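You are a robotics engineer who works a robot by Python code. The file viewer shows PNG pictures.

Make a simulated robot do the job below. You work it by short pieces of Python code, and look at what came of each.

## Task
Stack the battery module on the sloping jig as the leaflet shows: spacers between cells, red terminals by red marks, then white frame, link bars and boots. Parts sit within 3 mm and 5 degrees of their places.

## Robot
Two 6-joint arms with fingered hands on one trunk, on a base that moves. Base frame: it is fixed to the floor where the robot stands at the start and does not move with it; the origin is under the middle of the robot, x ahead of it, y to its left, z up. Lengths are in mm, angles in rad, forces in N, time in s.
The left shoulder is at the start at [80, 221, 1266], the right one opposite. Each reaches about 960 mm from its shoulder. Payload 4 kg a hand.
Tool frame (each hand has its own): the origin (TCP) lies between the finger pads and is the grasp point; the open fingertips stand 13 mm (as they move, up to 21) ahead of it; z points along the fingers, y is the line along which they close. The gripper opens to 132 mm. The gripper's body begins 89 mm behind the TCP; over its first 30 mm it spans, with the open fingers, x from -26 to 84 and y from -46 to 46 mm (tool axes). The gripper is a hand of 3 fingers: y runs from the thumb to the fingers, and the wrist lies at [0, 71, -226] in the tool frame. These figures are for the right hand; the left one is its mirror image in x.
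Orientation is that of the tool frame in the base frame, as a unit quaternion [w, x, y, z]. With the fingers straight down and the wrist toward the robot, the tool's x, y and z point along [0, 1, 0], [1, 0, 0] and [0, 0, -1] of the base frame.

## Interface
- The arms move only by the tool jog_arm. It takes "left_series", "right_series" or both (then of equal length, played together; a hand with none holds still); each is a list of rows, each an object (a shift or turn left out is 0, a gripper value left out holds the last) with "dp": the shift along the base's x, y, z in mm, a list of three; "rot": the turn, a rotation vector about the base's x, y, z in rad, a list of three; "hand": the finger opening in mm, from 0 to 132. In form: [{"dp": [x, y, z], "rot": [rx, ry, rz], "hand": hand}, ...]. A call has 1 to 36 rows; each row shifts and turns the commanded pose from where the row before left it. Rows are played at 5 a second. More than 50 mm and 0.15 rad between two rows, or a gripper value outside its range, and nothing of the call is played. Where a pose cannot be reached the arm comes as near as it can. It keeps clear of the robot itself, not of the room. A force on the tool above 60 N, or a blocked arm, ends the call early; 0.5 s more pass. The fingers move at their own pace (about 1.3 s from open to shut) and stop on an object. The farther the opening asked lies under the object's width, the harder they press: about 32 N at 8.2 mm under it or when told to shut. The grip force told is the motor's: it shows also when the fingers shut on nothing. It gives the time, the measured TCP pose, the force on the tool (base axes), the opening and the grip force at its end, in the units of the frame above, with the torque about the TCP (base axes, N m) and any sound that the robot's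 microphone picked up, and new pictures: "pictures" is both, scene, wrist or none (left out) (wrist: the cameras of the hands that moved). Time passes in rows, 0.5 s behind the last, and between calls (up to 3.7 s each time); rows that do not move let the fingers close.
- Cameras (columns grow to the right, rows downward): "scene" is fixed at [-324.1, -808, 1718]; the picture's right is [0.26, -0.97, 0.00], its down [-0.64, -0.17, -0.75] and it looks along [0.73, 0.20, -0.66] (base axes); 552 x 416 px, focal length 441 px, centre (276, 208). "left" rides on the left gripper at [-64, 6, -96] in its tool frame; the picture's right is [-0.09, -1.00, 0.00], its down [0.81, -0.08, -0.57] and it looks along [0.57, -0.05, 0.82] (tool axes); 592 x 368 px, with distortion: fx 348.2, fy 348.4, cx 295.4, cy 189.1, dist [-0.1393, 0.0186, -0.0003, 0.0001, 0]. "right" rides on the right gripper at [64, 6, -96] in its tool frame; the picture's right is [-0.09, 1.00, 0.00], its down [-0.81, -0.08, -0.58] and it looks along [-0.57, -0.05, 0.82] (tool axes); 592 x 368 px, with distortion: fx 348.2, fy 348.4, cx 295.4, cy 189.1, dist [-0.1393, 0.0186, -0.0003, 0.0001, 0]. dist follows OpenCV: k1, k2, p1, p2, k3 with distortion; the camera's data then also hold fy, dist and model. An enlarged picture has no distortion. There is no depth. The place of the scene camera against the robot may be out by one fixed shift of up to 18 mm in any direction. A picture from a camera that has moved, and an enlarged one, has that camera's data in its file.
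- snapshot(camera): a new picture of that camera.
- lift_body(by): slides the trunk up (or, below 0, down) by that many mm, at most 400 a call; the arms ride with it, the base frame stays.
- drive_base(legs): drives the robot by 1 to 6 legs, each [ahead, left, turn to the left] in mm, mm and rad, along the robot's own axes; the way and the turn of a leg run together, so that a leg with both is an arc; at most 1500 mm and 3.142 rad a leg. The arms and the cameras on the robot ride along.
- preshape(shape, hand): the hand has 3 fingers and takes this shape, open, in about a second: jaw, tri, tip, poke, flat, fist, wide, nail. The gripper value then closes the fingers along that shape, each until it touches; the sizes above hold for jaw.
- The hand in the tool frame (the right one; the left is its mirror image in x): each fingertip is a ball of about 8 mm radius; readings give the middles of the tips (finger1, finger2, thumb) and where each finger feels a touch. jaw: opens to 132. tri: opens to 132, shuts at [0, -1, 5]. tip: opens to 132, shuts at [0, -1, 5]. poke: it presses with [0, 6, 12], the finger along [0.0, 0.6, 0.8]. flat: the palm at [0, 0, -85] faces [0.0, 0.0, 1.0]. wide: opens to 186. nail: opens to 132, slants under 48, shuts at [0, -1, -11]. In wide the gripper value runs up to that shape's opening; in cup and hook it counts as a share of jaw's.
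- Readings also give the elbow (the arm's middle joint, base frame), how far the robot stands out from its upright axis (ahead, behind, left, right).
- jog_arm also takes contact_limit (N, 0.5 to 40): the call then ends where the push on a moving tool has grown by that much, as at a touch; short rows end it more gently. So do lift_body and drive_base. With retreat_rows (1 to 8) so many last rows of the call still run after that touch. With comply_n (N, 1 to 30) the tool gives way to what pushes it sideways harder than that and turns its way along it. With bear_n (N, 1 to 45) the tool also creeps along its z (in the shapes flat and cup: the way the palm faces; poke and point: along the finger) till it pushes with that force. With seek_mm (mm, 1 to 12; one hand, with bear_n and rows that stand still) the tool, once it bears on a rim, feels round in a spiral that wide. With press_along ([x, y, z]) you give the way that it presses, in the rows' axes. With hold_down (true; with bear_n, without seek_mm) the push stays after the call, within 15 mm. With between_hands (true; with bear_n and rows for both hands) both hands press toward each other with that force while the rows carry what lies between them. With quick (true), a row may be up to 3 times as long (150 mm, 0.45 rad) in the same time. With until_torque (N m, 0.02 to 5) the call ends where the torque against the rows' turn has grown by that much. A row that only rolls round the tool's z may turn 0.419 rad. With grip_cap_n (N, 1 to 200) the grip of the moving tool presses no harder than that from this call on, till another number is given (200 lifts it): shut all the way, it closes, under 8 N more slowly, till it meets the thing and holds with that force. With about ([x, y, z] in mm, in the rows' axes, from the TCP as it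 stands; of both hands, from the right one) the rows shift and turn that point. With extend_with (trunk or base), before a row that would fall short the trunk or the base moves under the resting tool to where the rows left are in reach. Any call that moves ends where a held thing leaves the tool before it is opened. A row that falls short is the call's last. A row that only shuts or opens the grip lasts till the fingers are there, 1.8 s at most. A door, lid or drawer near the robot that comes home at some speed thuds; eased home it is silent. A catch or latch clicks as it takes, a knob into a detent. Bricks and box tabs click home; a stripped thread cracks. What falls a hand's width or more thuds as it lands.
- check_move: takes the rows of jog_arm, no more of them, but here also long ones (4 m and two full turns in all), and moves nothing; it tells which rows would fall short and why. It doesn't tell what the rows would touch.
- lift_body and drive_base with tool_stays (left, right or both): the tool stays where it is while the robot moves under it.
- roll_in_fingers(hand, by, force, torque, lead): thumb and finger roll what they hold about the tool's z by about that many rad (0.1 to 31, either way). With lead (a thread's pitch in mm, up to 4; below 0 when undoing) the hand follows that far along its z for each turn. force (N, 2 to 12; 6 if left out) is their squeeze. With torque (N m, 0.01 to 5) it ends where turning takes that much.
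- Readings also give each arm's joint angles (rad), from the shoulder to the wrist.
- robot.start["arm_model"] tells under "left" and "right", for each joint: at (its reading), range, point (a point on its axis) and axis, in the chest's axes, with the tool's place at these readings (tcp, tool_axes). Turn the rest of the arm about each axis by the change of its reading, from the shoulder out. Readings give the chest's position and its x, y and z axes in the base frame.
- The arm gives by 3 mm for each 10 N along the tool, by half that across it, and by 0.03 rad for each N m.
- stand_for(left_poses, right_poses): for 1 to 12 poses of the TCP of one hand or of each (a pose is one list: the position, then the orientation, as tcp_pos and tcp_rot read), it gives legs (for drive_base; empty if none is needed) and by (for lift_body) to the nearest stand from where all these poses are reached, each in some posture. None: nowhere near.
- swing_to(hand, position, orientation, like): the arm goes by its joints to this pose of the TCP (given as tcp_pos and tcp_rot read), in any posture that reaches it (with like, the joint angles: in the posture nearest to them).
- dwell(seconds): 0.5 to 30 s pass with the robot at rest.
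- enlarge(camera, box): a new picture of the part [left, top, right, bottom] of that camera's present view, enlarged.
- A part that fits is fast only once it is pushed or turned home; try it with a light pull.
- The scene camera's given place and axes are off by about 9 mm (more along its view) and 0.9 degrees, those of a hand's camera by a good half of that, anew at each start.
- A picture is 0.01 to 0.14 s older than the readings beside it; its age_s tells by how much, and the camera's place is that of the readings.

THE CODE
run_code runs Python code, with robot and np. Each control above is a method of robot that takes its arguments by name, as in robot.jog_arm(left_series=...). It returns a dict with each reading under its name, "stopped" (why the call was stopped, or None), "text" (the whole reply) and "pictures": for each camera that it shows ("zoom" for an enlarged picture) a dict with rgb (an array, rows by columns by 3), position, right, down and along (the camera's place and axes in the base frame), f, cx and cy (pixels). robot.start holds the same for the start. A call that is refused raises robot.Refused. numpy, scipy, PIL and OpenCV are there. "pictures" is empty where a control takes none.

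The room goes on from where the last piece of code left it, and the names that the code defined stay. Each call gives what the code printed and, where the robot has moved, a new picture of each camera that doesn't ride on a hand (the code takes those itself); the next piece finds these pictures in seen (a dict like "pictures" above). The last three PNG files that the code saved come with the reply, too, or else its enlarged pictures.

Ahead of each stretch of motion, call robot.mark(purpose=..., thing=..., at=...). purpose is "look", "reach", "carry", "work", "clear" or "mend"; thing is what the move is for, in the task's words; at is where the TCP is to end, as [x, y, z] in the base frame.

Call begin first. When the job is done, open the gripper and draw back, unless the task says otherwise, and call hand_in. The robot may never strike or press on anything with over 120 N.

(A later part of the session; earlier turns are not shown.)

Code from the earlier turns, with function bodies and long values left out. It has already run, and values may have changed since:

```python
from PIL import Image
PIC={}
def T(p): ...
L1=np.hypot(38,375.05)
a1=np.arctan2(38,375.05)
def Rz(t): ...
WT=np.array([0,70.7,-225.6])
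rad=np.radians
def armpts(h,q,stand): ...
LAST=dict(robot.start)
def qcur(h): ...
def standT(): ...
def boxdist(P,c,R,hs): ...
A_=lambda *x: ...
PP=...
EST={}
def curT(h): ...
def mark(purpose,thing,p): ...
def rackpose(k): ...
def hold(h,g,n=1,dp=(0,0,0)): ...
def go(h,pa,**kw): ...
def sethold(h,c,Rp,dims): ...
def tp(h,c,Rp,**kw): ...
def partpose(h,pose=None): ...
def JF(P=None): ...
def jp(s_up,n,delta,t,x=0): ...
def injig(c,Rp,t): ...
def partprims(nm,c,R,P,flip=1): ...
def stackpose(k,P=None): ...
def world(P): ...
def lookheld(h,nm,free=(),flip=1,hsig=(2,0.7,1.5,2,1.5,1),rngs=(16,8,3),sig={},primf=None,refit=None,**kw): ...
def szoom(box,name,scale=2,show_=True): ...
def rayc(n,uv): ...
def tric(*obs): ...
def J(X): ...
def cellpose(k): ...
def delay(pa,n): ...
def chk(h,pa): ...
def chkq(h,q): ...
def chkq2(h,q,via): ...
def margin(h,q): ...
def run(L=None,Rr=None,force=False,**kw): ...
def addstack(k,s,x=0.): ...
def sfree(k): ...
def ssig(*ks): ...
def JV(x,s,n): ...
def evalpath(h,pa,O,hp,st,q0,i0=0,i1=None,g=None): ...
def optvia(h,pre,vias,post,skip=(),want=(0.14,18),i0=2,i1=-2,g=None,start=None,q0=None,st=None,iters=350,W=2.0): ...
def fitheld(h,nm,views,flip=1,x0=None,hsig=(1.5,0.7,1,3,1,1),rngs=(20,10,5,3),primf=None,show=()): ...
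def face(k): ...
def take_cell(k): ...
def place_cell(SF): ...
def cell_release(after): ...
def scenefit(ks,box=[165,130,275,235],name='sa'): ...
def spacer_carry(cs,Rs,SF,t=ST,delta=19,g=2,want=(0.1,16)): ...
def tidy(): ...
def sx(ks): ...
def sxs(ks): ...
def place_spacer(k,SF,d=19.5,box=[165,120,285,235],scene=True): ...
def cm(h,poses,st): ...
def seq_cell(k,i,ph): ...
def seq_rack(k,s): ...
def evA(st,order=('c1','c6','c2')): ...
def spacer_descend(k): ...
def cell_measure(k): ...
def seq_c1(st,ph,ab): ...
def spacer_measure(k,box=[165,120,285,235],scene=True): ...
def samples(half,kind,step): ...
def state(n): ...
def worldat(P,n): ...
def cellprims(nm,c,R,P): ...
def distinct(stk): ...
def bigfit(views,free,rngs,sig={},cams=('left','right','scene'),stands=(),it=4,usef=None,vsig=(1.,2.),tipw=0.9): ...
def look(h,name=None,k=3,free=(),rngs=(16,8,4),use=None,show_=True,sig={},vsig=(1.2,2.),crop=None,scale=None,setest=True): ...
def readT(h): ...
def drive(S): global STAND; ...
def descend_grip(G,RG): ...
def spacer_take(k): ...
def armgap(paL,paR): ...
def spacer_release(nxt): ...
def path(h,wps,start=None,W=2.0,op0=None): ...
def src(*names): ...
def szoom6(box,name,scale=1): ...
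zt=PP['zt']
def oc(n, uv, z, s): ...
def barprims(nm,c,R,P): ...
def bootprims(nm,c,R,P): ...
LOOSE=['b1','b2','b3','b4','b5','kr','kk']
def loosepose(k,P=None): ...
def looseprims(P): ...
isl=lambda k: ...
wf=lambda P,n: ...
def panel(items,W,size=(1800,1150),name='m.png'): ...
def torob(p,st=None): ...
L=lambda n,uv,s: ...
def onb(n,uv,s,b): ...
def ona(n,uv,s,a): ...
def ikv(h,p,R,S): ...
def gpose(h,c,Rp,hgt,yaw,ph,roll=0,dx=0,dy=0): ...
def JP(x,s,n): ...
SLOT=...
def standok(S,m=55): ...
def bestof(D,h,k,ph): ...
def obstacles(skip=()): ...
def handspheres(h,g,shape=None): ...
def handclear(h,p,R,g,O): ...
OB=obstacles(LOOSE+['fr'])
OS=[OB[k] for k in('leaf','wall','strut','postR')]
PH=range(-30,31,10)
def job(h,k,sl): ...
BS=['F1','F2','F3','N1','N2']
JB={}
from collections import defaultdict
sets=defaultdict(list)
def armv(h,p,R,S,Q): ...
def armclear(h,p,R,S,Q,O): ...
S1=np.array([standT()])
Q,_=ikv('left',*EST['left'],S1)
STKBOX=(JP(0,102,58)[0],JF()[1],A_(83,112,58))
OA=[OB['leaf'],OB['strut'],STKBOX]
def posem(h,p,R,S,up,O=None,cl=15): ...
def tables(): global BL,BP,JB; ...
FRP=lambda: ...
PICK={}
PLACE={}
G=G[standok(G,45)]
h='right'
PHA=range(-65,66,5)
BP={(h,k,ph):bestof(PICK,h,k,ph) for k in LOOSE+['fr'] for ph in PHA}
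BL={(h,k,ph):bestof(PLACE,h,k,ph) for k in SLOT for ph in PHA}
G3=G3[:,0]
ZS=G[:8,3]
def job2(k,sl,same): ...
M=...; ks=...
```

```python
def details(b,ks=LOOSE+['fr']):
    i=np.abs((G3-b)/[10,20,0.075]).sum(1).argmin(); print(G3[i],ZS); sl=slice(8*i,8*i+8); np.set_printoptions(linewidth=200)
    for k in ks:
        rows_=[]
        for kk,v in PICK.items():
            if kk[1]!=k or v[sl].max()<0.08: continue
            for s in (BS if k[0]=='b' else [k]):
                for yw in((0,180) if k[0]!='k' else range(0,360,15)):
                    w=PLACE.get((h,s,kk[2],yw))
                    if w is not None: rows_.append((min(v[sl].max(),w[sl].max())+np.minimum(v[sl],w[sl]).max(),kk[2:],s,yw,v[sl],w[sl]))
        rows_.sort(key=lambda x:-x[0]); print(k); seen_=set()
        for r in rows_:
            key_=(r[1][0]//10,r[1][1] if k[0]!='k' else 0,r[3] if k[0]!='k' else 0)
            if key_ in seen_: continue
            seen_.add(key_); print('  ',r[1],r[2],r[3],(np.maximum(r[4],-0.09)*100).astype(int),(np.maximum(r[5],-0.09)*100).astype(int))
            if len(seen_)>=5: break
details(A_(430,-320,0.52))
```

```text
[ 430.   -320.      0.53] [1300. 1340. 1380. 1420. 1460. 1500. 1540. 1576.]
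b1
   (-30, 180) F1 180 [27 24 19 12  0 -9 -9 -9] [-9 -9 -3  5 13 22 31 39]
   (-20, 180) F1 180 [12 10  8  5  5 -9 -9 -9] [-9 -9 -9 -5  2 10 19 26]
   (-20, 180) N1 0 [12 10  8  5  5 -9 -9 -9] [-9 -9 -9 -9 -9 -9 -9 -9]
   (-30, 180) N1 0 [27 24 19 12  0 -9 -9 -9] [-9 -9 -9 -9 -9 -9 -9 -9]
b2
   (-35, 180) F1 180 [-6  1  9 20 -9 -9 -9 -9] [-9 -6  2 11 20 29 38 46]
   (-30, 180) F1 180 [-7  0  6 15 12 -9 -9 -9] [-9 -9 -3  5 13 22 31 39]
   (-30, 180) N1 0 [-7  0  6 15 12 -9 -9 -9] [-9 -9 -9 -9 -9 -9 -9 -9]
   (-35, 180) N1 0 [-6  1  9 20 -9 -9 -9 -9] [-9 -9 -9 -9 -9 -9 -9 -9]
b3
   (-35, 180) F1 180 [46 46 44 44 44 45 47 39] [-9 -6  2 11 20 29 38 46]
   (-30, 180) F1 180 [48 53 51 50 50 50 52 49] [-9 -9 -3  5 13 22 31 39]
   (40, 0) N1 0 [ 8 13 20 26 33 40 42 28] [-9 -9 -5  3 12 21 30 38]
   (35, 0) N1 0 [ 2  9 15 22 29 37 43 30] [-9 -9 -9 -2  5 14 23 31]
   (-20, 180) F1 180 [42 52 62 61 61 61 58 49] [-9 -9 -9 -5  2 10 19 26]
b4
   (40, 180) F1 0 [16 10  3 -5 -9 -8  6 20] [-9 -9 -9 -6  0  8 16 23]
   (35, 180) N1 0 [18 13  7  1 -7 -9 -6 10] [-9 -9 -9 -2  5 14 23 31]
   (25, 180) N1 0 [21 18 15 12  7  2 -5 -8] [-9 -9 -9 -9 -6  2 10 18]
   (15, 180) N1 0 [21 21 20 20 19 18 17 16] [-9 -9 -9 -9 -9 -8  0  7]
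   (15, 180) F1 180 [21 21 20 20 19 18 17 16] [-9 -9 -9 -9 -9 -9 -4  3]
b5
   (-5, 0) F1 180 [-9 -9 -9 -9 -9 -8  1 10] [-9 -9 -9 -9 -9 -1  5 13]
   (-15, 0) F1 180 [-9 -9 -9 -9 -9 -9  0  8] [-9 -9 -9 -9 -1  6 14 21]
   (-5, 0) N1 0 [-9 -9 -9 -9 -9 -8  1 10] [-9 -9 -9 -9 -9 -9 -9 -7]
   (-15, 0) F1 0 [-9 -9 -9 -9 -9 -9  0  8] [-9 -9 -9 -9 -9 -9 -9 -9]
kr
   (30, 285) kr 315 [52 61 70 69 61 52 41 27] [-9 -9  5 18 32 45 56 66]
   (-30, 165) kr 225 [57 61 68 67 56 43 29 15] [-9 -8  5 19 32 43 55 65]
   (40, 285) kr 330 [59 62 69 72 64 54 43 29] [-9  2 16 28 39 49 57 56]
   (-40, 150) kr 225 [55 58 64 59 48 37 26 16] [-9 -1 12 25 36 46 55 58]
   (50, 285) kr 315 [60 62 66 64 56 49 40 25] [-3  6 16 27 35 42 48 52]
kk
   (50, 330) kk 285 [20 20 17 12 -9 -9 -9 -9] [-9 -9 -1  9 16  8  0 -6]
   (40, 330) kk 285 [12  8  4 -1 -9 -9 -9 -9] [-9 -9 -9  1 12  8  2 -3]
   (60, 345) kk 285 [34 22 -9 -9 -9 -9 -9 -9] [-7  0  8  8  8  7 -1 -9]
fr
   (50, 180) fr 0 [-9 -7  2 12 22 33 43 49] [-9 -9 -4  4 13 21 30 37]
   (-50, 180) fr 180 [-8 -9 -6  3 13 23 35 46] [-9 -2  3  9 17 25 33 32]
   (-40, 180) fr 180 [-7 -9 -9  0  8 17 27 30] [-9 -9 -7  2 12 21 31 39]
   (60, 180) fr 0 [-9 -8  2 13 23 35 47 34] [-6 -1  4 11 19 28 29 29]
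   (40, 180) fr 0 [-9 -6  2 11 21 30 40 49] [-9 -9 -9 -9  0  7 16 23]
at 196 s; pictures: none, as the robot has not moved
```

```python
import itertools
PICK={};PLACE={}
G=np.array(np.meshgrid(np.arange(270,500,10.),np.arange(-520,-100,20.),np.arange(-0.15,1.25,0.075),[1300,1340,1380,1420,1460,1500,1540,1576.],indexing='ij')).reshape(4,-1).T
G=G[standok(G,45)]; G3=G[:,:3].reshape(-1,8,3)[:,0]; print(len(G))
for h in('right','left'):
  for k in (LOOSE+['fr'] if h=='right' else ['b5']):
    c,Rp=loosepose(k) if k!='fr' else FRP()
    for ph in (range(-40,41,5) if k[0]=='b' else range(-60,61,10)):
        for yw in((0,180) if k[0]!='k' else range(0,360,15)):
            p,R=gpose(h,c,Rp,10 if k!='fr' else 40,yw,ph)
            if handclear(h,p,R,30,OS)<8 or boxdist(handspheres(h,30)[0][-3:]@R.T+p,*OB['table']).min()<50: continue
            PICK[h,k,ph,yw]=posem(h,p,R,G,A_(0,0,30)).astype(np.float32)
  for k,(c,Rp) in SLOT.items():
    if h=='left' and k not in BS: continue
    for ph in (range(-40,41,5) if k[0] in'FN' else range(-60,61,10)):
        for yw in((0,180) if k[0]!='k' else range(0,360,15)):
            p,R=gpose(h,c,Rp,10 if k!='fr' else 40,yw,ph)
            PLACE[h,k,ph,yw]=posem(h,p,R,G,Rp[:,2]*30).astype(np.float32)
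BP={(h,k,ph):bestof(PICK,h,k,ph).reshape(-1,8) for h in('left','right') for k in LOOSE+['fr'] for ph in PHA}
BL={(h,k,ph):bestof(PLACE,h,k,ph).reshape(-1,8) for h in('left','right') for k in SLOT for ph in PHA}
def job3(h,k,sl,phmax=60): return np.max([np.minimum(BP[h,k,ph].max(1),BL[h,sl,ph].max(1)) for ph in PHA if abs(ph)<=phmax],0)
for phmax in(40,30):
    JM={(k,s):np.maximum(job3('right',k,s,phmax),job3('left',k,s,phmax)) for k in LOOSE[:5] for s in BS}
    oth=np.min([job3('right',k,k) for k in('fr','kr','kk')],0); res=[]
    for perm in itertools.permutations(BS):
        m=np.minimum(np.min([JM[k,s] for k,s in zip(LOOSE,perm)],0),oth); i=m.argmax(); res.append((m[i],perm,i))
    res.sort(key=lambda x:-x[0])
    for m,perm,i in res[:5]: print(phmax,'%.2f'%m,perm,G3[i],[round(float(JM[k,s][i]),2) for k,s in zip(LOOSE,perm)],oth[i].round(2))
    for k in LOOSE[:5]: print(k,[(s,round(float(JM[k,s].max()),2),G3[JM[k,s].argmax()].round(2).tolist()) for s in BS])
```

```text
41216
40 0.21 ('F2', 'F3', 'N1', 'N2', 'F1') [ 430.   -320.      0.52] [0.27, 0.21, 0.4, 0.21, 0.28] 0.21
40 0.21 ('F2', 'F3', 'N2', 'N1', 'F1') [ 430.   -320.      0.52] [0.27, 0.21, 0.34, 0.21, 0.28] 0.21
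40 0.21 ('F2', 'N1', 'F3', 'N2', 'F1') [ 430.   -320.      0.52] [0.27, 0.21, 0.32, 0.21, 0.28] 0.21
40 0.21 ('F3', 'F2', 'N1', 'N2', 'F1') [ 430.   -320.      0.52] [0.27, 0.21, 0.4, 0.21, 0.28] 0.21
40 0.21 ('F3', 'F2', 'N2', 'N1', 'F1') [ 430.   -320.      0.52] [0.27, 0.21, 0.34, 0.21, 0.28] 0.21
b1 [('F1', 0.37, [460.0, -380.0, 0.38]), ('F2', 0.37, [430.0, -400.0, 0.52]), ('F3', 0.33, [430.0, -380.0, 0.45]), ('N1', 0.28, [390.0, -400.0, 0.6]), ('N2', 0.23, [420.0, -340.0, 0.3])]
b2 [('F1', 0.3, [480.0, -180.0, 0.15]), ('F2', 0.27, [410.0, -280.0, 0.6]), ('F3', 0.24, [430.0, -280.0, 0.45]), ('N1', 0.29, [450.0, -200.0, 0.3]), ('N2', 0.25, [390.0, -340.0, 0.82])]
b3 [('F1', 0.7, [290.0, -380.0, 0.45]), ('F2', 0.73, [280.0, -400.0, 0.52]), ('F3', 0.68, [390.0, -360.0, -0.08]), ('N1', 0.66, [300.0, -340.0, 0.22]), ('N2', 0.62, [310.0, -360.0, 0.15])]
b4 [('F1', 0.31, [450.0, -400.0, 0.3]), ('F2', 0.25, [460.0, -400.0, 0.3]), ('F3', 0.23, [290.0, -140.0, 0.75]), ('N1', 0.32, [460.0, -220.0, 0.38]), ('N2', 0.31, [450.0, -400.0, 0.3])]
b5 [('F1', 0.57, [310.0, -120.0, -0.08]), ('F2', 0.54, [270.0, -160.0, 0.0]), ('F3', 0.49, [280.0, -180.0, 0.0]), ('N1', 0.46, [270.0, -140.0, 0.15]), ('N2', 0.4, [280.0, -160.0, 0.15])]
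30 0.20 ('F1', 'F2', 'F3', 'N1', 'N2') [ 400.  -320.     0.6] [0.23, 0.2, 0.35, 0.21, 0.21] 0.2
30 0.20 ('F1', 'F3', 'F2', 'N1', 'N2') [ 400.  -320.     0.6] [0.23, 0.2, 0.39, 0.21, 0.21] 0.2
30 0.20 ('F2', 'F1', 'F3', 'N1', 'N2') [ 400.  -320.     0.6] [0.23, 0.2, 0.35, 0.21, 0.21] 0.2
30 0.20 ('F2', 'F3', 'F1', 'N1', 'N2') [ 400.  -320.     0.6] [0.23, 0.2, 0.43, 0.21, 0.21] 0.2
30 0.20 ('F3', 'F1', 'F2', 'N1', 'N2') [ 400.  -320.     0.6] [0.23, 0.2, 0.39, 0.21, 0.21] 0.2
b1 [('F1', 0.37, [460.0, -380.0, 0.38]), ('F2', 0.37, [430.0, -400.0, 0.52]), ('F3', 0.33, [430.0, -380.0, 0.45]), ('N1', 0.28, [390.0, -400.0, 0.6]), ('N2', 0.23, [420.0, -340.0, 0.3])]
b2 [('F1', 0.21, [450.0, -280.0, 0.3]), ('F2', 0.21, [450.0, -280.0, 0.3]), ('F3', 0.21, [450.0, -280.0, 0.3]), ('N1', 0.21, [450.0, -280.0, 0.3]), ('N2', 0.2, [350.0, -360.0, 0.75])]
b3 [('F1', 0.67, [280.0, -280.0, 0.38]), ('F2', 0.64, [300.0, -260.0, 0.22]), ('F3', 0.6, [340.0, -280.0, 0.0]), ('N1', 0.56, [270.0, -240.0, 0.22]), ('N2', 0.53, [280.0, -280.0, 0.15])]
b4 [('F1', 0.27, [460.0, -400.0, 0.22]), ('F2', 0.23, [300.0, -180.0, 0.22]), ('F3', 0.23, [290.0, -140.0, 0.75]), ('N1', 0.28, [450.0, -400.0, 0.3]), ('N2', 0.23, [480.0, -380.0, 0.22])]
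b5 [('F1', 0.56, [300.0, -120.0, 0.0]), ('F2', 0.53, [280.0, -140.0, 0.07]), ('F3', 0.47, [270.0, -160.0, 0.07]), ('N1', 0.46, [270.0, -140.0, 0.15]), ('N2', 0.4, [280.0, -160.0, 0.15])]
at 196 s; pictures: none, as the robot has not moved
```

```python
def options(b,k,hands=('right',),slots=None,top=8,mn=0.14):
    i=np.abs((G3-b)/[10,20,0.075]).sum(1).argmin(); sl=slice(8*i,8*i+8); out=[]
    for kk,v in PICK.items():
        hh=kk[0]
        if hh not in hands or kk[1]!=k or v[sl].max()<mn: continue
        for s in (slots or (BS if k[0]=='b' else [k])):
            for yw in((0,180) if k[0]!='k' else range(0,360,15)):
                w=PLACE.get((hh,s,kk[2],yw))
                if w is None or w[sl].max()<mn: continue
                z1=ZS[v[sl]>=mn]; z2=ZS[w[sl]>=mn]; dz=np.abs(z1[:,None]-z2[None]); j1,j2=np.unravel_index((dz-1e-3*z1[:,None]).argmin(),dz.shape)
                c,Rp=loosepose(k) if k!='fr' else FRP(); hg=10 if k!='fr' else 40
                qa=ikv(hh,*gpose(hh,c,Rp,hg,kk[3],kk[2]),np.array([[*G3[i],z1[j1]]]))[0][0]; qb=ikv(hh,*gpose(hh,*SLOT[s],hg,yw,kk[2]),np.array([[*G3[i],z2[j2]]]))[0][0]
                out.append((np.abs(qa-qb).sum()+dz.min()/100+abs(kk[2])/40,hh[0],kk[2:],s,yw,z1[j1],z2[j2],qa,qb,(z1.min(),z1.max()),(z2.min(),z2.max())))
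    out.sort(key=lambda x:x[0]); cnt=defaultdict(int); print(k)
    for o in out:
        cnt[o[3]]+=1
        if cnt[o[3]]<=(2 if k[0]=='b' else top): print('  %.1f'%o[0],o[1],o[2],o[3],o[4],'z',o[5],o[6],o[7].round(2),o[8].round(2),[int(x) for x in o[9]+o[10]])
D0=A_(400,-320,0.6)
for k in ['fr']+LOOSE: options(D0,k,('right','left'),top=5)
```

```text
180) fr 180 z 1576.0 1576.0 [ 1.1  -0.08  1.34  1.01 -0.97  2.53] [-1.04 -0.31  2.06 -0.72 -1.49 -1.42] [1500, 1576, 1460, 1576]
b1
  7.1 r (-25, 180) F1 180 z 1380.0 1500.0 [-0.    0.63  0.94  0.21 -0.79 -2.81] [-0.88  0.03  1.92 -0.7  -1.75 -1.84] [1300, 1380, 1500, 1576]
  7.3 r (-30, 180) F1 180 z 1340.0 1460.0 [ 0.02  0.61  1.07  0.3  -0.88 -2.82] [-0.88  0.01  2.06 -0.7  -1.77 -1.86] [1300, 1340, 1460, 1576]
  7.4 r (-25, 180) F2 180 z 1380.0 1500.0 [-0.    0.63  0.94  0.21 -0.79 -2.81] [-0.87 -0.1   2.12 -0.71 -1.8  -1.9 ] [1300, 1380, 1500, 1576]
  7.9 r (-30, 180) F2 180 z 1340.0 1500.0 [ 0.02  0.61  1.07  0.3  -0.88 -2.82] [-0.86 -0.15  2.17 -0.68 -1.72 -1.84] [1300, 1340, 1500, 1576]
  8.0 r (-25, 180) F3 180 z 1380.0 1540.0 [-0.    0.63  0.94  0.21 -0.79 -2.81] [-0.84 -0.26  2.22 -0.69 -1.73 -1.87] [1300, 1380, 1540, 1576]
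  8.2 r (-30, 180) F3 180 z 1340.0 1500.0 [ 0.02  0.61  1.07  0.3  -0.88 -2.82] [-0.83 -0.28  2.35 -0.68 -1.75 -1.89] [1300, 1340, 1500, 1576]
  8.6 r (-25, 180) N1 180 z 1380.0 1576.0 [-0.    0.63  0.94  0.21 -0.79 -2.81] [-1.17 -0.06  1.83 -0.72 -1.79 -1.51] [1300, 1380, 1576, 1576]
  8.8 r (-30, 180) N1 180 z 1340.0 1540.0 [ 0.02  0.61  1.07  0.3  -0.88 -2.82] [-1.18 -0.1   1.97 -0.74 -1.8  -1.51] [1300, 1340, 1540, 1576]
  9.5 r (-30, 180) N2 180 z 1340.0 1576.0 [ 0.02  0.61  1.07  0.3  -0.88 -2.82] [-1.22 -0.25  2.06 -0.73 -1.79 -1.44] [1300, 1340, 1576, 1576]
b2
  10.9 r (-30, 180) F1 180 z 1420.0 1460.0 [ 0.02  0.67  0.73  0.78 -0.92  2.7 ] [-0.88  0.01  2.06 -0.7  -1.77 -1.86] [1420, 1420, 1460, 1576]
  11.1 r (-35, 180) F1 180 z 1420.0 1420.0 [ 0.05  0.72  0.6   0.9  -0.92  2.62] [-0.87  0.01  2.18 -0.69 -1.8  -1.88] [1380, 1420, 1420, 1576]
  11.5 r (-30, 180) F2 180 z 1420.0 1500.0 [ 0.02  0.67  0.73  0.78 -0.92  2.7 ] [-0.86 -0.15  2.17 -0.68 -1.72 -1.84] [1420, 1420, 1500, 1576]
  11.6 r (-35, 180) F2 180 z 1420.0 1460.0 [ 0.05  0.72  0.6   0.9  -0.92  2.62] [-0.85 -0.16  2.29 -0.67 -1.74 -1.86] [1380, 1420, 1460, 1576]
  11.8 r (-30, 180) N1 180 z 1420.0 1540.0 [ 0.02  0.67  0.73  0.78 -0.92  2.7 ] [-1.18 -0.1   1.97 -0.74 -1.8  -1.51] [1420, 1420, 1540, 1576]
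  11.9 r (-30, 180) F3 180 z 1420.0 1500.0 [ 0.02  0.67  0.73  0.78 -0.92  2.7 ] [-0.83 -0.28  2.35 -0.68 -1.75 -1.89] [1420, 1420, 1500, 1576]
  12.1 r (-35, 180) N1 180 z 1420.0 1540.0 [ 0.05  0.72  0.6   0.9  -0.92  2.62] [-1.19 -0.15  2.01 -0.74 -1.74 -1.44] [1380, 1420, 1540, 1576]
  12.1 r (-35, 180) F3 180 z 1420.0 1500.0 [ 0.05  0.72  0.6   0.9  -0.92  2.62] [-0.82 -0.35  2.38 -0.65 -1.65 -1.82] [1380, 1420, 1500, 1576]
  12.3 r (-30, 180) N2 180 z 1420.0 1576.0 [ 0.02  0.67  0.73  0.78 -0.92  2.7 ] [-1.22 -0.25  2.06 -0.73 -1.79 -1.44] [1420, 1420, 1576, 1576]
  12.5 r (-35, 180) N2 180 z 1420.0 1540.0 [ 0.05  0.72  0.6   0.9  -0.92  2.62] [-1.24 -0.29  2.19 -0.76 -1.8  -1.44] [1380, 1420, 1540, 1576]
b3
  3.2 r (-5, 180) F1 180 z 1576.0 1576.0 [ 0.33  0.36  0.85 -0.75 -0.99 -1.56] [-0.9   0.21  1.45 -0.74 -1.8  -1.87] [1300, 1576, 1576, 1576]
  3.4 r (-10, 180) F1 180 z 1576.0 1576.0 [ 0.34  0.29  0.94 -0.74 -0.93 -1.54] [-0.89  0.16  1.53 -0.73 -1.75 -1.83] [1300, 1576, 1576, 1576]
  4.0 r (-15, 180) F2 180 z 1576.0 1576.0 [ 0.36  0.24  1.01 -0.74 -0.86 -1.5 ] [-0.88 -0.04  1.83 -0.72 -1.76 -1.86] [1300, 1576, 1576, 1576]
  4.2 r (-20, 180) F2 180 z 1576.0 1576.0 [ 0.38  0.19  1.05 -0.74 -0.78 -1.45] [-0.87 -0.09  1.89 -0.7  -1.69 -1.81] [1300, 1576, 1540, 1576]
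  4.4 r (-25, 180) N1 180 z 1576.0 1576.0 [ 0.4   0.15  1.08 -0.76 -0.7  -1.4 ] [-1.17 -0.06  1.83 -0.72 -1.79 -1.51] [1300, 1576, 1576, 1576]
  4.4 r (-15, 180) F3 180 z 1576.0 1576.0 [ 0.36  0.24  1.01 -0.74 -0.86 -1.5 ] [-0.86 -0.18  2.03 -0.73 -1.79 -1.91] [1300, 1576, 1576, 1576]
  4.6 r (-20, 180) F3 180 z 1576.0 1576.0 [ 0.38  0.19  1.05 -0.74 -0.78 -1.45] [-0.85 -0.23  2.08 -0.7  -1.72 -1.86] [1300, 1576, 1576, 1576]
  4.7 r (-30, 180) N1 180 z 1576.0 1576.0 [ 0.42  0.11  1.1  -0.79 -0.6  -1.32] [-1.18 -0.11  1.87 -0.72 -1.73 -1.44] [1300, 1576, 1540, 1576]
  5.1 r (-30, 180) N2 180 z 1576.0 1576.0 [ 0.42  0.11  1.1  -0.79 -0.6  -1.32] [-1.22 -0.25  2.06 -0.73 -1.79 -1.44] [1300, 1576, 1576, 1576]
  5.4 r (-35, 180) N2 180 z 1576.0 1576.0 [ 0.44  0.08  1.1  -0.84 -0.51 -1.22] [-1.24 -0.31  2.09 -0.74 -1.72 -1.36] [1300, 1576, 1540, 1576]
b4
  7.9 r (25, 180) N1 0 z 1380.0 1576.0 [ 0.9   0.25  1.54 -0.23 -1.01  2.83] [-0.77 -0.06  1.82  0.72 -1.8   1.5 ] [1300, 1380, 1576, 1576]
  8.4 r (30, 180) N1 0 z 1340.0 1576.0 [ 0.87  0.25  1.62 -0.32 -1.09  2.83] [-0.76 -0.11  1.87  0.72 -1.74  1.43] [1300, 1340, 1576, 1576]
  8.5 r (35, 180) F1 0 z 1340.0 1576.0 [ 0.83  0.24  1.6  -0.43 -1.06  2.85] [-0.49  0.    1.71  0.74 -1.81  1.15] [1300, 1340, 1576, 1576]
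  8.8 r (30, 180) N2 0 z 1340.0 1576.0 [ 0.87  0.25  1.62 -0.32 -1.09  2.83] [-0.71 -0.25  2.06  0.73 -1.8   1.43] [1300, 1340, 1576, 1576]
  9.1 r (40, 180) F1 0 z 1300.0 1576.0 [ 0.8   0.25  1.67 -0.51 -1.12  2.82] [-0.47 -0.04  1.74  0.77 -1.76  1.07] [1300, 1300, 1576, 1576]
  9.1 r (35, 180) N2 0 z 1340.0 1576.0 [ 0.83  0.24  1.6  -0.43 -1.06  2.85] [-0.69 -0.3   2.09  0.74 -1.73  1.35] [1300, 1340, 1576, 1576]
b5
  4.1 l (-20, 180) F3 180 z 1380.0 1380.0 [-1.59  0.24  1.57  0.08 -1.05 -2.74] [-0.36 -0.07  2.37  0.7  -1.59 -2.83] [1300, 1576, 1380, 1380]
  4.2 l (-25, 180) F3 180 z 1380.0 1380.0 [-1.55  0.22  1.57  0.18 -1.01 -2.77] [-0.31 -0.08  2.34  0.79 -1.56 -2.83] [1300, 1460, 1380, 1380]
  4.2 l (-25, 180) F2 180 z 1300.0 1300.0 [-1.55  0.27  1.74  0.17 -1.23 -2.72] [-0.14  0.09  2.37  0.92 -1.77 -2.77] [1300, 1460, 1300, 1300]
  4.3 l (-30, 180) F2 180 z 1300.0 1300.0 [-1.51  0.25  1.74  0.26 -1.19 -2.73] [-0.1   0.07  2.33  1.   -1.74 -2.76] [1300, 1420, 1300, 1300]
  5.1 l (-40, 180) F1 180 z 1576.0 1576.0 [-1.44  0.42  0.57  1.32 -0.42  2.44] [ 0.09 -0.    1.39  1.21 -1.43  2.65] [1576, 1576, 1540, 1576]
  6.0 l (-40, 180) N1 180 z 1576.0 1576.0 [-1.44  0.42  0.57  1.32 -0.42  2.44] [ 0.25 -0.26  1.67  1.18 -1.59  2.62] [1576, 1576, 1540, 1576]
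  6.0 l (-40, 180) N2 180 z 1576.0 1576.0 [-1.44  0.42  0.57  1.32 -0.42  2.44] [ 0.09 -0.37  1.82  1.2  -1.45  2.71] [1576, 1576, 1576, 1576]
  10.3 l (-5, 180) F1 180 z 1576.0 1576.0 [-1.7   0.41  0.77 -0.39 -0.53 -2.44] [-0.16 -0.19  1.85  0.67 -1.19  2.77] [1300, 1576, 1576, 1576]
  10.9 l (-5, 180) N1 180 z 1576.0 1576.0 [-1.7   0.41  0.77 -0.39 -0.53 -2.44] [-0.07 -0.47  2.1   0.71 -1.21  2.67] [1300, 1576, 1500, 1576]
  11.1 l (-15, 180) N2 180 z 1576.0 1576.0 [-1.62  0.37  0.81 -0.04 -0.44 -2.69] [-0.17 -0.5   2.12  0.81 -1.19  2.8 ] [1300, 1576, 1576, 1576]
kr
  3.6 r (0, 195) kr 240 z 1540.0 1540.0 [ 0.11  0.49  0.76 -0.27 -0.58 -2.73] [-1.05  0.15  1.66 -0.35 -1.57 -2.65] [1460, 1540, 1460, 1576]
  3.6 r (0, 180) kr 210 z 1540.0 1540.0 [ 0.07  0.53  0.7  -0.55 -0.67 -2.28] [-1.1   0.22  1.54 -0.6  -1.78 -2.2 ] [1300, 1540, 1540, 1576]
  3.6 r (0, 180) kr 225 z 1540.0 1540.0 [ 0.07  0.53  0.7  -0.55 -0.67 -2.28] [-1.08  0.18  1.61 -0.49 -1.66 -2.42] [1300, 1540, 1500, 1576]
  3.6 r (20, 225) kr 285 z 1420.0 1460.0 [ 0.03  0.33  1.32 -0.15 -0.9   2.85] [-1.11  0.13  1.92 -0.14 -1.66  2.83] [1300, 1420, 1460, 1540]
  3.7 r (10, 180) kr 225 z 1500.0 1500.0 [ 0.01  0.55  0.77 -0.65 -0.89 -2.31] [-1.13  0.27  1.57 -0.61 -1.81 -2.53] [1300, 1500, 1500, 1576]
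kk
  10.6 r (50, 330) kk 300 z 1340.0 1500.0 [-0.04  0.59  0.96  1.04 -1.27  0.63] [-1.53 -0.42  2.35 -0.51 -1.45  2.74] [1340, 1340, 1500, 1576]
  10.6 r (50, 330) kk 285 z 1340.0 1460.0 [-0.04  0.59  0.96  1.04 -1.27  0.63] [-1.58 -0.25  2.31 -0.7  -1.72  2.82] [1340, 1340, 1460, 1460]
  11.3 r (50, 345) kk 285 z 1340.0 1460.0 [ 0.01  0.78  0.61  1.07 -1.47  0.34] [-1.58 -0.25  2.31 -0.7  -1.72  2.82] [1300, 1340, 1460, 1460]
  11.3 r (50, 345) kk 300 z 1340.0 1500.0 [ 0.01  0.78  0.61  1.07 -1.47  0.34] [-1.53 -0.42  2.35 -0.51 -1.45  2.74] [1300, 1340, 1500, 1576]
  11.8 r (60, 345) kk 285 z 1340.0 1420.0 [ 0.04  0.74  0.58  1.2  -1.43  0.14] [-1.69 -0.24  2.34 -0.88 -1.77  2.73] [1300, 1340, 1420, 1460]
at 196 s; pictures: none, as the robot has not moved
```

```python
for phmax in(40,30):
    JM={(k,s):job3('right',k,s,phmax) for k in LOOSE[:5] for s in BS}
    o3={k:job3('right',k,k) for k in('fr','kr','kk')}; oth=np.min(list(o3.values()),0); res=[]
    for perm in itertools.permutations(BS):
        m=np.minimum(np.min([JM[k,s] for k,s in zip(LOOSE,perm)],0),oth); i=m.argmax(); res.append((m[i],perm,i))
    res.sort(key=lambda x:-x[0])
    for m,perm,i in res[:8]: print(phmax,'%.2f'%m,perm,G3[i],[round(float(JM[k,s][i]),2) for k,s in zip(LOOSE,perm)],[round(float(v[i]),2) for v in o3.values()])
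m5=np.max([JM['b5',s] for s in BS],0)
for i in np.argsort(-np.minimum(m5,o3['kk']))[:8]: print(G3[i],m5[i].round(2),o3['kk'][i].round(2))
options(G3[res[0][2]],'b5',mn=0.1)
```

```text
40 0.13 ('F1', 'F2', 'F3', 'N1', 'N2') [ 480.   -280.     -0.07] [0.17, 0.13, 0.45, 0.16, 0.13] [0.37, 0.49, 0.13]
40 0.13 ('F1', 'F2', 'F3', 'N2', 'N1') [ 480.   -280.     -0.07] [0.17, 0.13, 0.45, 0.14, 0.13] [0.37, 0.49, 0.13]
40 0.13 ('F1', 'F3', 'F2', 'N1', 'N2') [ 480.   -280.     -0.07] [0.17, 0.13, 0.47, 0.16, 0.13] [0.37, 0.49, 0.13]
40 0.13 ('F1', 'F3', 'F2', 'N2', 'N1') [ 480.   -280.     -0.07] [0.17, 0.13, 0.47, 0.14, 0.13] [0.37, 0.49, 0.13]
40 0.13 ('F2', 'F1', 'F3', 'N1', 'N2') [ 480.   -280.     -0.07] [0.17, 0.13, 0.45, 0.16, 0.13] [0.37, 0.49, 0.13]
40 0.13 ('F2', 'F1', 'F3', 'N2', 'N1') [ 480.   -280.     -0.07] [0.17, 0.13, 0.45, 0.14, 0.13] [0.37, 0.49, 0.13]
40 0.13 ('F2', 'F3', 'F1', 'N1', 'N2') [ 480.   -280.     -0.07] [0.17, 0.13, 0.44, 0.16, 0.13] [0.37, 0.49, 0.13]
40 0.13 ('F2', 'F3', 'F1', 'N2', 'N1') [ 480.   -280.     -0.07] [0.17, 0.13, 0.44, 0.14, 0.13] [0.37, 0.49, 0.13]
30 0.12 ('F2', 'F3', 'N1', 'F1', 'N2') [ 470.   -240.     -0.07] [0.13, 0.19, 0.19, 0.15, 0.13] [0.33, 0.54, 0.12]
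30 0.12 ('F2', 'F3', 'N2', 'F1', 'N1') [ 470.   -240.     -0.07] [0.13, 0.19, 0.18, 0.15, 0.13] [0.33, 0.54, 0.12]
30 0.12 ('F2', 'N1', 'F3', 'F1', 'N2') [ 470.   -240.     -0.07] [0.13, 0.19, 0.4, 0.15, 0.13] [0.33, 0.54, 0.12]
30 0.12 ('F2', 'N1', 'N2', 'F1', 'F3') [ 470.   -240.     -0.07] [0.13, 0.19, 0.18, 0.15, 0.13] [0.33, 0.54, 0.12]
30 0.12 ('F2', 'N2', 'F3', 'F1', 'N1') [ 470.   -240.     -0.07] [0.13, 0.18, 0.4, 0.15, 0.13] [0.33, 0.54, 0.12]
30 0.12 ('F2', 'N2', 'N1', 'F1', 'F3') [ 470.   -240.     -0.07] [0.13, 0.18, 0.19, 0.15, 0.13] [0.33, 0.54, 0.12]
30 0.12 ('F3', 'F2', 'N1', 'F1', 'N2') [ 470.   -240.     -0.07] [0.13, 0.19, 0.19, 0.15, 0.13] [0.33, 0.54, 0.12]
30 0.12 ('F3', 'F2', 'N2', 'F1', 'N1') [ 470.   -240.     -0.07] [0.13, 0.19, 0.18, 0.15, 0.13] [0.33, 0.54, 0.12]
[ 490.   -240.     -0.15] 0.13 0.13
[ 480.   -200.     -0.07] 0.18 0.12
[ 470.   -240.     -0.07] 0.13 0.12
[ 460. -200.    0.] 0.15 0.12
[ 460.   -320.      0.38] 0.12 0.23
[ 460.   -300.      0.38] 0.12 0.2
[ 460.   -260.      0.38] 0.12 0.15
[ 460.   -280.      0.38] 0.12 0.19
b5
  7.5 r (40, 180) F1 0 z 1576.0 1576.0 [-0.38 -0.54  1.58 -0.98 -1.33 -2.01] [-1.02  0.06  1.63  0.76 -1.83  0.97] [1576, 1576, 1576, 1576]
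  7.8 r (40, 180) N1 0 z 1576.0 1576.0 [-0.38 -0.54  1.58 -0.98 -1.33 -2.01] [-1.23 -0.15  1.88  0.77 -1.72  1.16] [1576, 1576, 1540, 1576]
  7.9 r (40, 180) N2 0 z 1576.0 1576.0 [-0.38 -0.54  1.58 -0.98 -1.33 -2.01] [-1.15 -0.28  2.05  0.78 -1.81  1.13] [1576, 1576, 1576, 1576]
  9.9 r (-20, 180) F2 180 z 1576.0 1576.0 [ 1.74 -0.54  1.72  0.82 -1.25  1.86] [-1.39 -0.05  1.84 -0.67 -1.59 -1.93] [1576, 1576, 1500, 1576]
  9.9 r (-20, 180) F1 180 z 1576.0 1576.0 [ 1.74 -0.54  1.72  0.82 -1.25  1.86] [-1.42  0.09  1.62 -0.68 -1.55 -1.85] [1576, 1576, 1460, 1576]
  10.0 r (-20, 180) F3 180 z 1576.0 1576.0 [ 1.74 -0.54  1.72  0.82 -1.25  1.86] [-1.34 -0.18  2.04 -0.66 -1.61 -2.  ] [1576, 1576, 1500, 1576]
  10.1 r (-20, 180) N1 180 z 1576.0 1576.0 [ 1.74 -0.54  1.72  0.82 -1.25  1.86] [-1.68 -0.01  1.77 -0.71 -1.75 -1.69] [1576, 1576, 1540, 1576]
  10.2 r (-20, 180) N2 180 z 1576.0 1576.0 [ 1.74 -0.54  1.72  0.82 -1.25  1.86] [-1.68 -0.15  1.98 -0.72 -1.8  -1.73] [1576, 1576, 1576, 1576]
at 196 s; pictures: none, as the robot has not moved
```

```python
G2=np.array(np.meshgrid(np.arange(190,450,20.),np.arange(-461,-60,20.),np.arange(-0.15,1.0,0.075),[1576.],indexing='ij')).reshape(4,-1).T
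G2=G2[standok(G2,45)]; G2=np.vstack([standT(),G2])
def jobs(h,k,s,S,phs,yws=(0,180)):
    c,Rp=loosepose(k) if k!='fr' else FRP(); hg=10 if k!='fr' else 40; out={}
    for ph in phs:
        pk={};pl={}
        for yw in yws:
            p,R=gpose(h,c,Rp,hg,yw,ph)
            if handclear(h,p,R,30,OS)>=8: pk[yw]=posem(h,p,R,S,A_(0,0,30))
            p,R=gpose(h,*SLOT[s],hg,yw,ph); pl[yw]=posem(h,p,R,S,SLOT[s][1][:,2]*35)
        for y1 in pk:
            for y2 in pl: out[ph,y1,y2]=np.minimum(pk[y1],pl[y2])
    ks=list(out); V=np.array([out[x] for x in ks]); return V.max(0),[ks[i] for i in V.argmax(0)]
mf,kf=jobs('right','fr','fr',G2,range(-45,46,5))
R5={s:jobs('right','b5',s,G2,range(-30,31,5)) for s in BS}; R3={s:jobs('right','b3',s,G2,range(-30,31,5)) for s in BS}
print('A',mf[0],kf[0],{s:(R5[s][0][0].round(2),R5[s][1][0]) for s in BS})
m=np.minimum(mf,np.maximum(R5['N2'][0],R5['N1'][0])); det=np.linalg.norm((G2[:,:3]-standT()[:3])*[1,1,300],axis=1)+np.linalg.norm((G2[:,:3]-D0)*[1,1,300],axis=1)
for th in(0.12,0.16,0.2,0.25,0.3):
    ok=np.where(m>th)[0]
    for i in ok[np.argsort(det[ok])[:3]]: print(th,G2[i],int(det[i]),'fr',mf[i].round(2),kf[i],'b5',[(s,float(R5[s][0][i].round(2)),R5[s][1][i]) for s in('N1','N2')],'b3',[(s,float(R3[s][0][i].round(2)),R3[s][1][i]) for s in('N1','N2','F3')])
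```

```text
A 0.09351108594688644 (-5, 180, 180) {'F1': (np.float64(0.34), (-15, 180, 180)), 'F2': (np.float64(0.34), (-15, 180, 180)), 'F3': (np.float64(0.34), (-15, 180, 180)), 'N1': (np.float64(0.34), (-15, 180, 180)), 'N2': (np.float64(0.34), (-15, 180, 180))}
0.12 [ 290.   -241.      0.52 1576.  ] 254 fr 0.35 (-30, 180, 180) b5 [('N1', 0.12, (-5, 180, 180)), ('N2', 0.09, (-5, 180, 180))] b3 [('N1', -1.0, (-30, 180, 0)), ('N2', -1.0, (-30, 180, 0)), ('F3', -1.0, (-30, 180, 0))]
0.12 [ 270.   -241.      0.52 1576.  ] 255 fr 0.36 (-30, 180, 180) b5 [('N1', 0.16, (-5, 180, 180)), ('N2', 0.16, (-10, 180, 180))] b3 [('N1', -1.0, (-30, 180, 0)), ('N2', -1.0, (-30, 180, 0)), ('F3', -1.0, (-30, 180, 0))]
0.12 [ 250.   -221.      0.52 1576.  ] 255 fr 0.32 (-25, 180, 180) b5 [('N1', 0.21, (-10, 180, 180)), ('N2', 0.21, (-10, 180, 180))] b3 [('N1', -1.0, (-30, 180, 0)), ('N2', -1.0, (-30, 180, 0)), ('F3', -1.0, (-30, 180, 0))]
0.16 [ 250.   -221.      0.52 1576.  ] 255 fr 0.32 (-25, 180, 180) b5 [('N1', 0.21, (-10, 180, 180)), ('N2', 0.21, (-10, 180, 180))] b3 [('N1', -1.0, (-30, 180, 0)), ('N2', -1.0, (-30, 180, 0)), ('F3', -1.0, (-30, 180, 0))]
0.16 [ 270.   -221.      0.52 1576.  ] 255 fr 0.34 (-25, 180, 180) b5 [('N1', 0.16, (-5, 180, 180)), ('N2', 0.14, (-5, 180, 180))] b3 [('N1', -1.0, (-30, 180, 0)), ('N2', -1.0, (-30, 180, 0)), ('F3', -1.0, (-30, 180, 0))]
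0.16 [ 230.   -201.      0.45 1576.  ] 255 fr 0.25 (-15, 180, 180) b5 [('N1', 0.31, (-15, 180, 180)), ('N2', 0.31, (-15, 180, 180))] b3 [('N1', -1.0, (-30, 180, 0)), ('N2', -1.0, (-30, 180, 0)), ('F3', -1.0, (-30, 180, 0))]
0.2 [ 250.   -221.      0.52 1576.  ] 255 fr 0.32 (-25, 180, 180) b5 [('N1', 0.21, (-10, 180, 180)), ('N2', 0.21, (-10, 180, 180))] b3 [('N1', -1.0, (-30, 180, 0)), ('N2', -1.0, (-30, 180, 0)), ('F3', -1.0, (-30, 180, 0))]
0.2 [ 230.   -201.      0.45 1576.  ] 255 fr 0.25 (-15, 180, 180) b5 [('N1', 0.31, (-15, 180, 180)), ('N2', 0.31, (-15, 180, 180))] b3 [('N1', -1.0, (-30, 180, 0)), ('N2', -1.0, (-30, 180, 0)), ('F3', -1.0, (-30, 180, 0))]
0.2 [ 250.   -221.      0.45 1576.  ] 256 fr 0.29 (-25, 180, 180) b5 [('N1', 0.27, (-15, 180, 180)), ('N2', 0.27, (-15, 180, 180))] b3 [('N1', -1.0, (-30, 180, 0)), ('N2', -1.0, (-30, 180, 0)), ('F3', -1.0, (-30, 180, 0))]
0.25 [ 250.   -221.      0.45 1576.  ] 256 fr 0.29 (-25, 180, 180) b5 [('N1', 0.27, (-15, 180, 180)), ('N2', 0.27, (-15, 180, 180))] b3 [('N1', -1.0, (-30, 180, 0)), ('N2', -1.0, (-30, 180, 0)), ('F3', -1.0, (-30, 180, 0))]
0.25 [ 230.   -221.      0.45 1576.  ] 257 fr 0.26 (-20, 180, 180) b5 [('N1', 0.34, (-15, 180, 180)), ('N2', 0.34, (-15, 180, 180))] b3 [('N1', -1.0, (-30, 180, 0)), ('N2', -1.0, (-30, 180, 0)), ('F3', -1.0, (-30, 180, 0))]
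0.25 [ 230.   -221.      0.52 1576.  ] 257 fr 0.29 (-20, 180, 180) b5 [('N1', 0.28, (-10, 180, 180)), ('N2', 0.28, (-10, 180, 180))] b3 [('N1', -1.0, (-30, 180, 0)), ('N2', -1.0, (-30, 180, 0)), ('F3', -1.0, (-30, 180, 0))]
0.3 [ 270.   -201.      0.38 1576.  ] 273 fr 0.31 (-25, 180, 180) b5 [('N1', 0.31, (-15, 180, 180)), ('N2', 0.31, (-15, 180, 180))] b3 [('N1', -1.0, (-30, 180, 0)), ('N2', -1.0, (-30, 180, 0)), ('F3', -1.0, (-30, 180, 0))]
0.3 [ 290.  -201.     0.3 1576. ] 296 fr 0.31 (-25, 180, 180) b5 [('N1', 0.3, (-15, 180, 180)), ('N2', 0.3, (-20, 180, 180))] b3 [('N1', -1.0, (-30, 180, 0)), ('N2', -1.0, (-30, 180, 0)), ('F3', -1.0, (-30, 180, 0))]
0.3 [ 290.  -181.     0.3 1576. ] 307 fr 0.32 (-25, 180, 180) b5 [('N1', 0.32, (-15, 180, 180)), ('N2', 0.31, (-15, 180, 180))] b3 [('N1', -1.0, (-30, 180, 0)), ('N2', -1.0, (-30, 180, 0)), ('F3', -1.0, (-30, 180, 0))]
at 196 s; pictures: none, as the robot has not moved
```

```python
SA=np.array([standT()]); out=[]
for ph in range(-25,16,5):
  for roll in(-12,-8,-4,0,4,8,12):
    for dy in(-15,0,15):
        a=gpose('right',*FRP(),40,180,ph,roll,dy=dy); b=gpose('right',*SLOT['fr'],40,180,ph,roll,dy=dy)
        qa,ma=ikv('right',*a,SA); qb,mb=ikv('right',*b,SA); mb2=ikv('right',b[0]+JV(0,0,55),b[1],SA)[1]; ma2=ikv('right',a[0]+A_(0,0,50),a[1],SA)[1]
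        out.append((min(ma[0],mb[0],mb2[0],ma2[0]),ph,roll,dy,qa[0],qb[0],ma[0],ma2[0],mb[0],mb2[0]))
out.sort(key=lambda x:-x[0])
for o in out[:6]+[o for o in out if o[2]==0 and o[3]==0][:4]+[o for o in out if abs(o[2])==4 and o[3]==0][:3]+[o for o in out if abs(o[2])==8 and o[3]==0][:3]: print('%.2f'%o[0],o[1:4],o[4].round(2),o[5].round(2),np.round(o[6:],2))
print(EST['right'],qcur('right'))
Image.fromarray(PIC['Z2']['rgb']).crop((40,50,300,230)).resize((1300,900),Image.LANCZOS).save('a.png')
```

```text
0.24 (-10, 12, 15) [ 0.74  0.46  0.72  0.79 -0.39  2.38] [-0.57 -0.15  1.88 -0.83 -1.34 -2.21] [0.24 0.34 0.54 0.55]
0.24 (-10, 12, 0) [ 0.77  0.47  0.69  0.84 -0.41  2.32] [-0.55 -0.18  1.92 -0.82 -1.33 -2.24] [0.24 0.39 0.51 0.55]
0.22 (-10, 12, -15) [ 0.8   0.49  0.66  0.89 -0.42  2.25] [-0.53 -0.21  1.96 -0.81 -1.32 -2.26] [0.22 0.41 0.48 0.51]
0.22 (-5, 8, -15) [ 0.75  0.51  0.66  0.56 -0.41  2.54] [-0.53 -0.14  1.91 -0.81 -1.43 -2.32] [0.22 0.26 0.55 0.45]
0.22 (-5, 12, -15) [ 0.76  0.46  0.73  0.67 -0.37  2.43] [-0.56 -0.17  1.91 -0.87 -1.39 -2.28] [0.22 0.32 0.52 0.49]
0.21 (-10, 8, 15) [ 0.73  0.51  0.66  0.68 -0.43  2.5 ] [-0.54 -0.12  1.87 -0.77 -1.38 -2.25] [0.21 0.26 0.57 0.5 ]
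0.09 (-5, 0, 0) [ 0.71  0.65  0.46  0.4  -0.45  2.71] [-0.48 -0.05  1.83 -0.7  -1.52 -2.36] [0.09 0.13 0.49 0.36]
0.05 (0, 0, 0) [ 0.68  0.62  0.51  0.18 -0.44  2.88] [-0.51 -0.01  1.77 -0.75 -1.57 -2.38] [0.12 0.05 0.44 0.32]
0.01 (-10, 0, 0) [ 0.75  0.71  0.32  0.65 -0.44  2.5 ] [-0.45 -0.09  1.89 -0.64 -1.46 -2.35] [0.01 0.21 0.55 0.41]
-0.04 (5, 0, 0) [ 0.64  0.61  0.53 -0.03 -0.43  3.05] [-0.54  0.02  1.71 -0.81 -1.61 -2.4 ] [-0.04 -0.03  0.4   0.28]
0.16 (-5, 4, 0) [ 0.72  0.56  0.6   0.43 -0.44  2.68] [-0.52 -0.08  1.85 -0.75 -1.48 -2.33] [0.18 0.16 0.53 0.4 ]
0.14 (-10, 4, 0) [ 0.76  0.59  0.53  0.65 -0.46  2.51] [-0.48 -0.12  1.9  -0.7  -1.42 -2.32] [0.14 0.25 0.57 0.46]
0.07 (0, 4, 0) [ 0.68  0.54  0.64  0.21 -0.42  2.85] [-0.55 -0.04  1.79 -0.81 -1.53 -2.35] [0.15 0.07 0.48 0.36]
0.21 (-5, 8, 0) [ 0.72  0.49  0.69  0.5  -0.4   2.61] [-0.55 -0.11  1.86 -0.81 -1.44 -2.29] [0.23 0.21 0.57 0.45]
0.20 (-10, 8, 0) [ 0.76  0.52  0.63  0.73 -0.44  2.44] [-0.52 -0.15  1.92 -0.76 -1.37 -2.28] [0.2  0.31 0.54 0.5 ]
0.14 (-15, 8, 0) [ 0.8   0.57  0.53  0.94 -0.48  2.26] [-0.48 -0.2   1.96 -0.7  -1.3  -2.27] [0.14 0.36 0.49 0.51]
(array([ 980.99, -320.12, 1054.79]), array([[ 0.77, -0.  ,  0.64],
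       [-0.27, -0.91,  0.32],
       [ 0.58, -0.42, -0.7 ]])) [ 0.69  0.31  1.24  1.29 -1.27  0.98]
at 196 s; pictures: a.png
```

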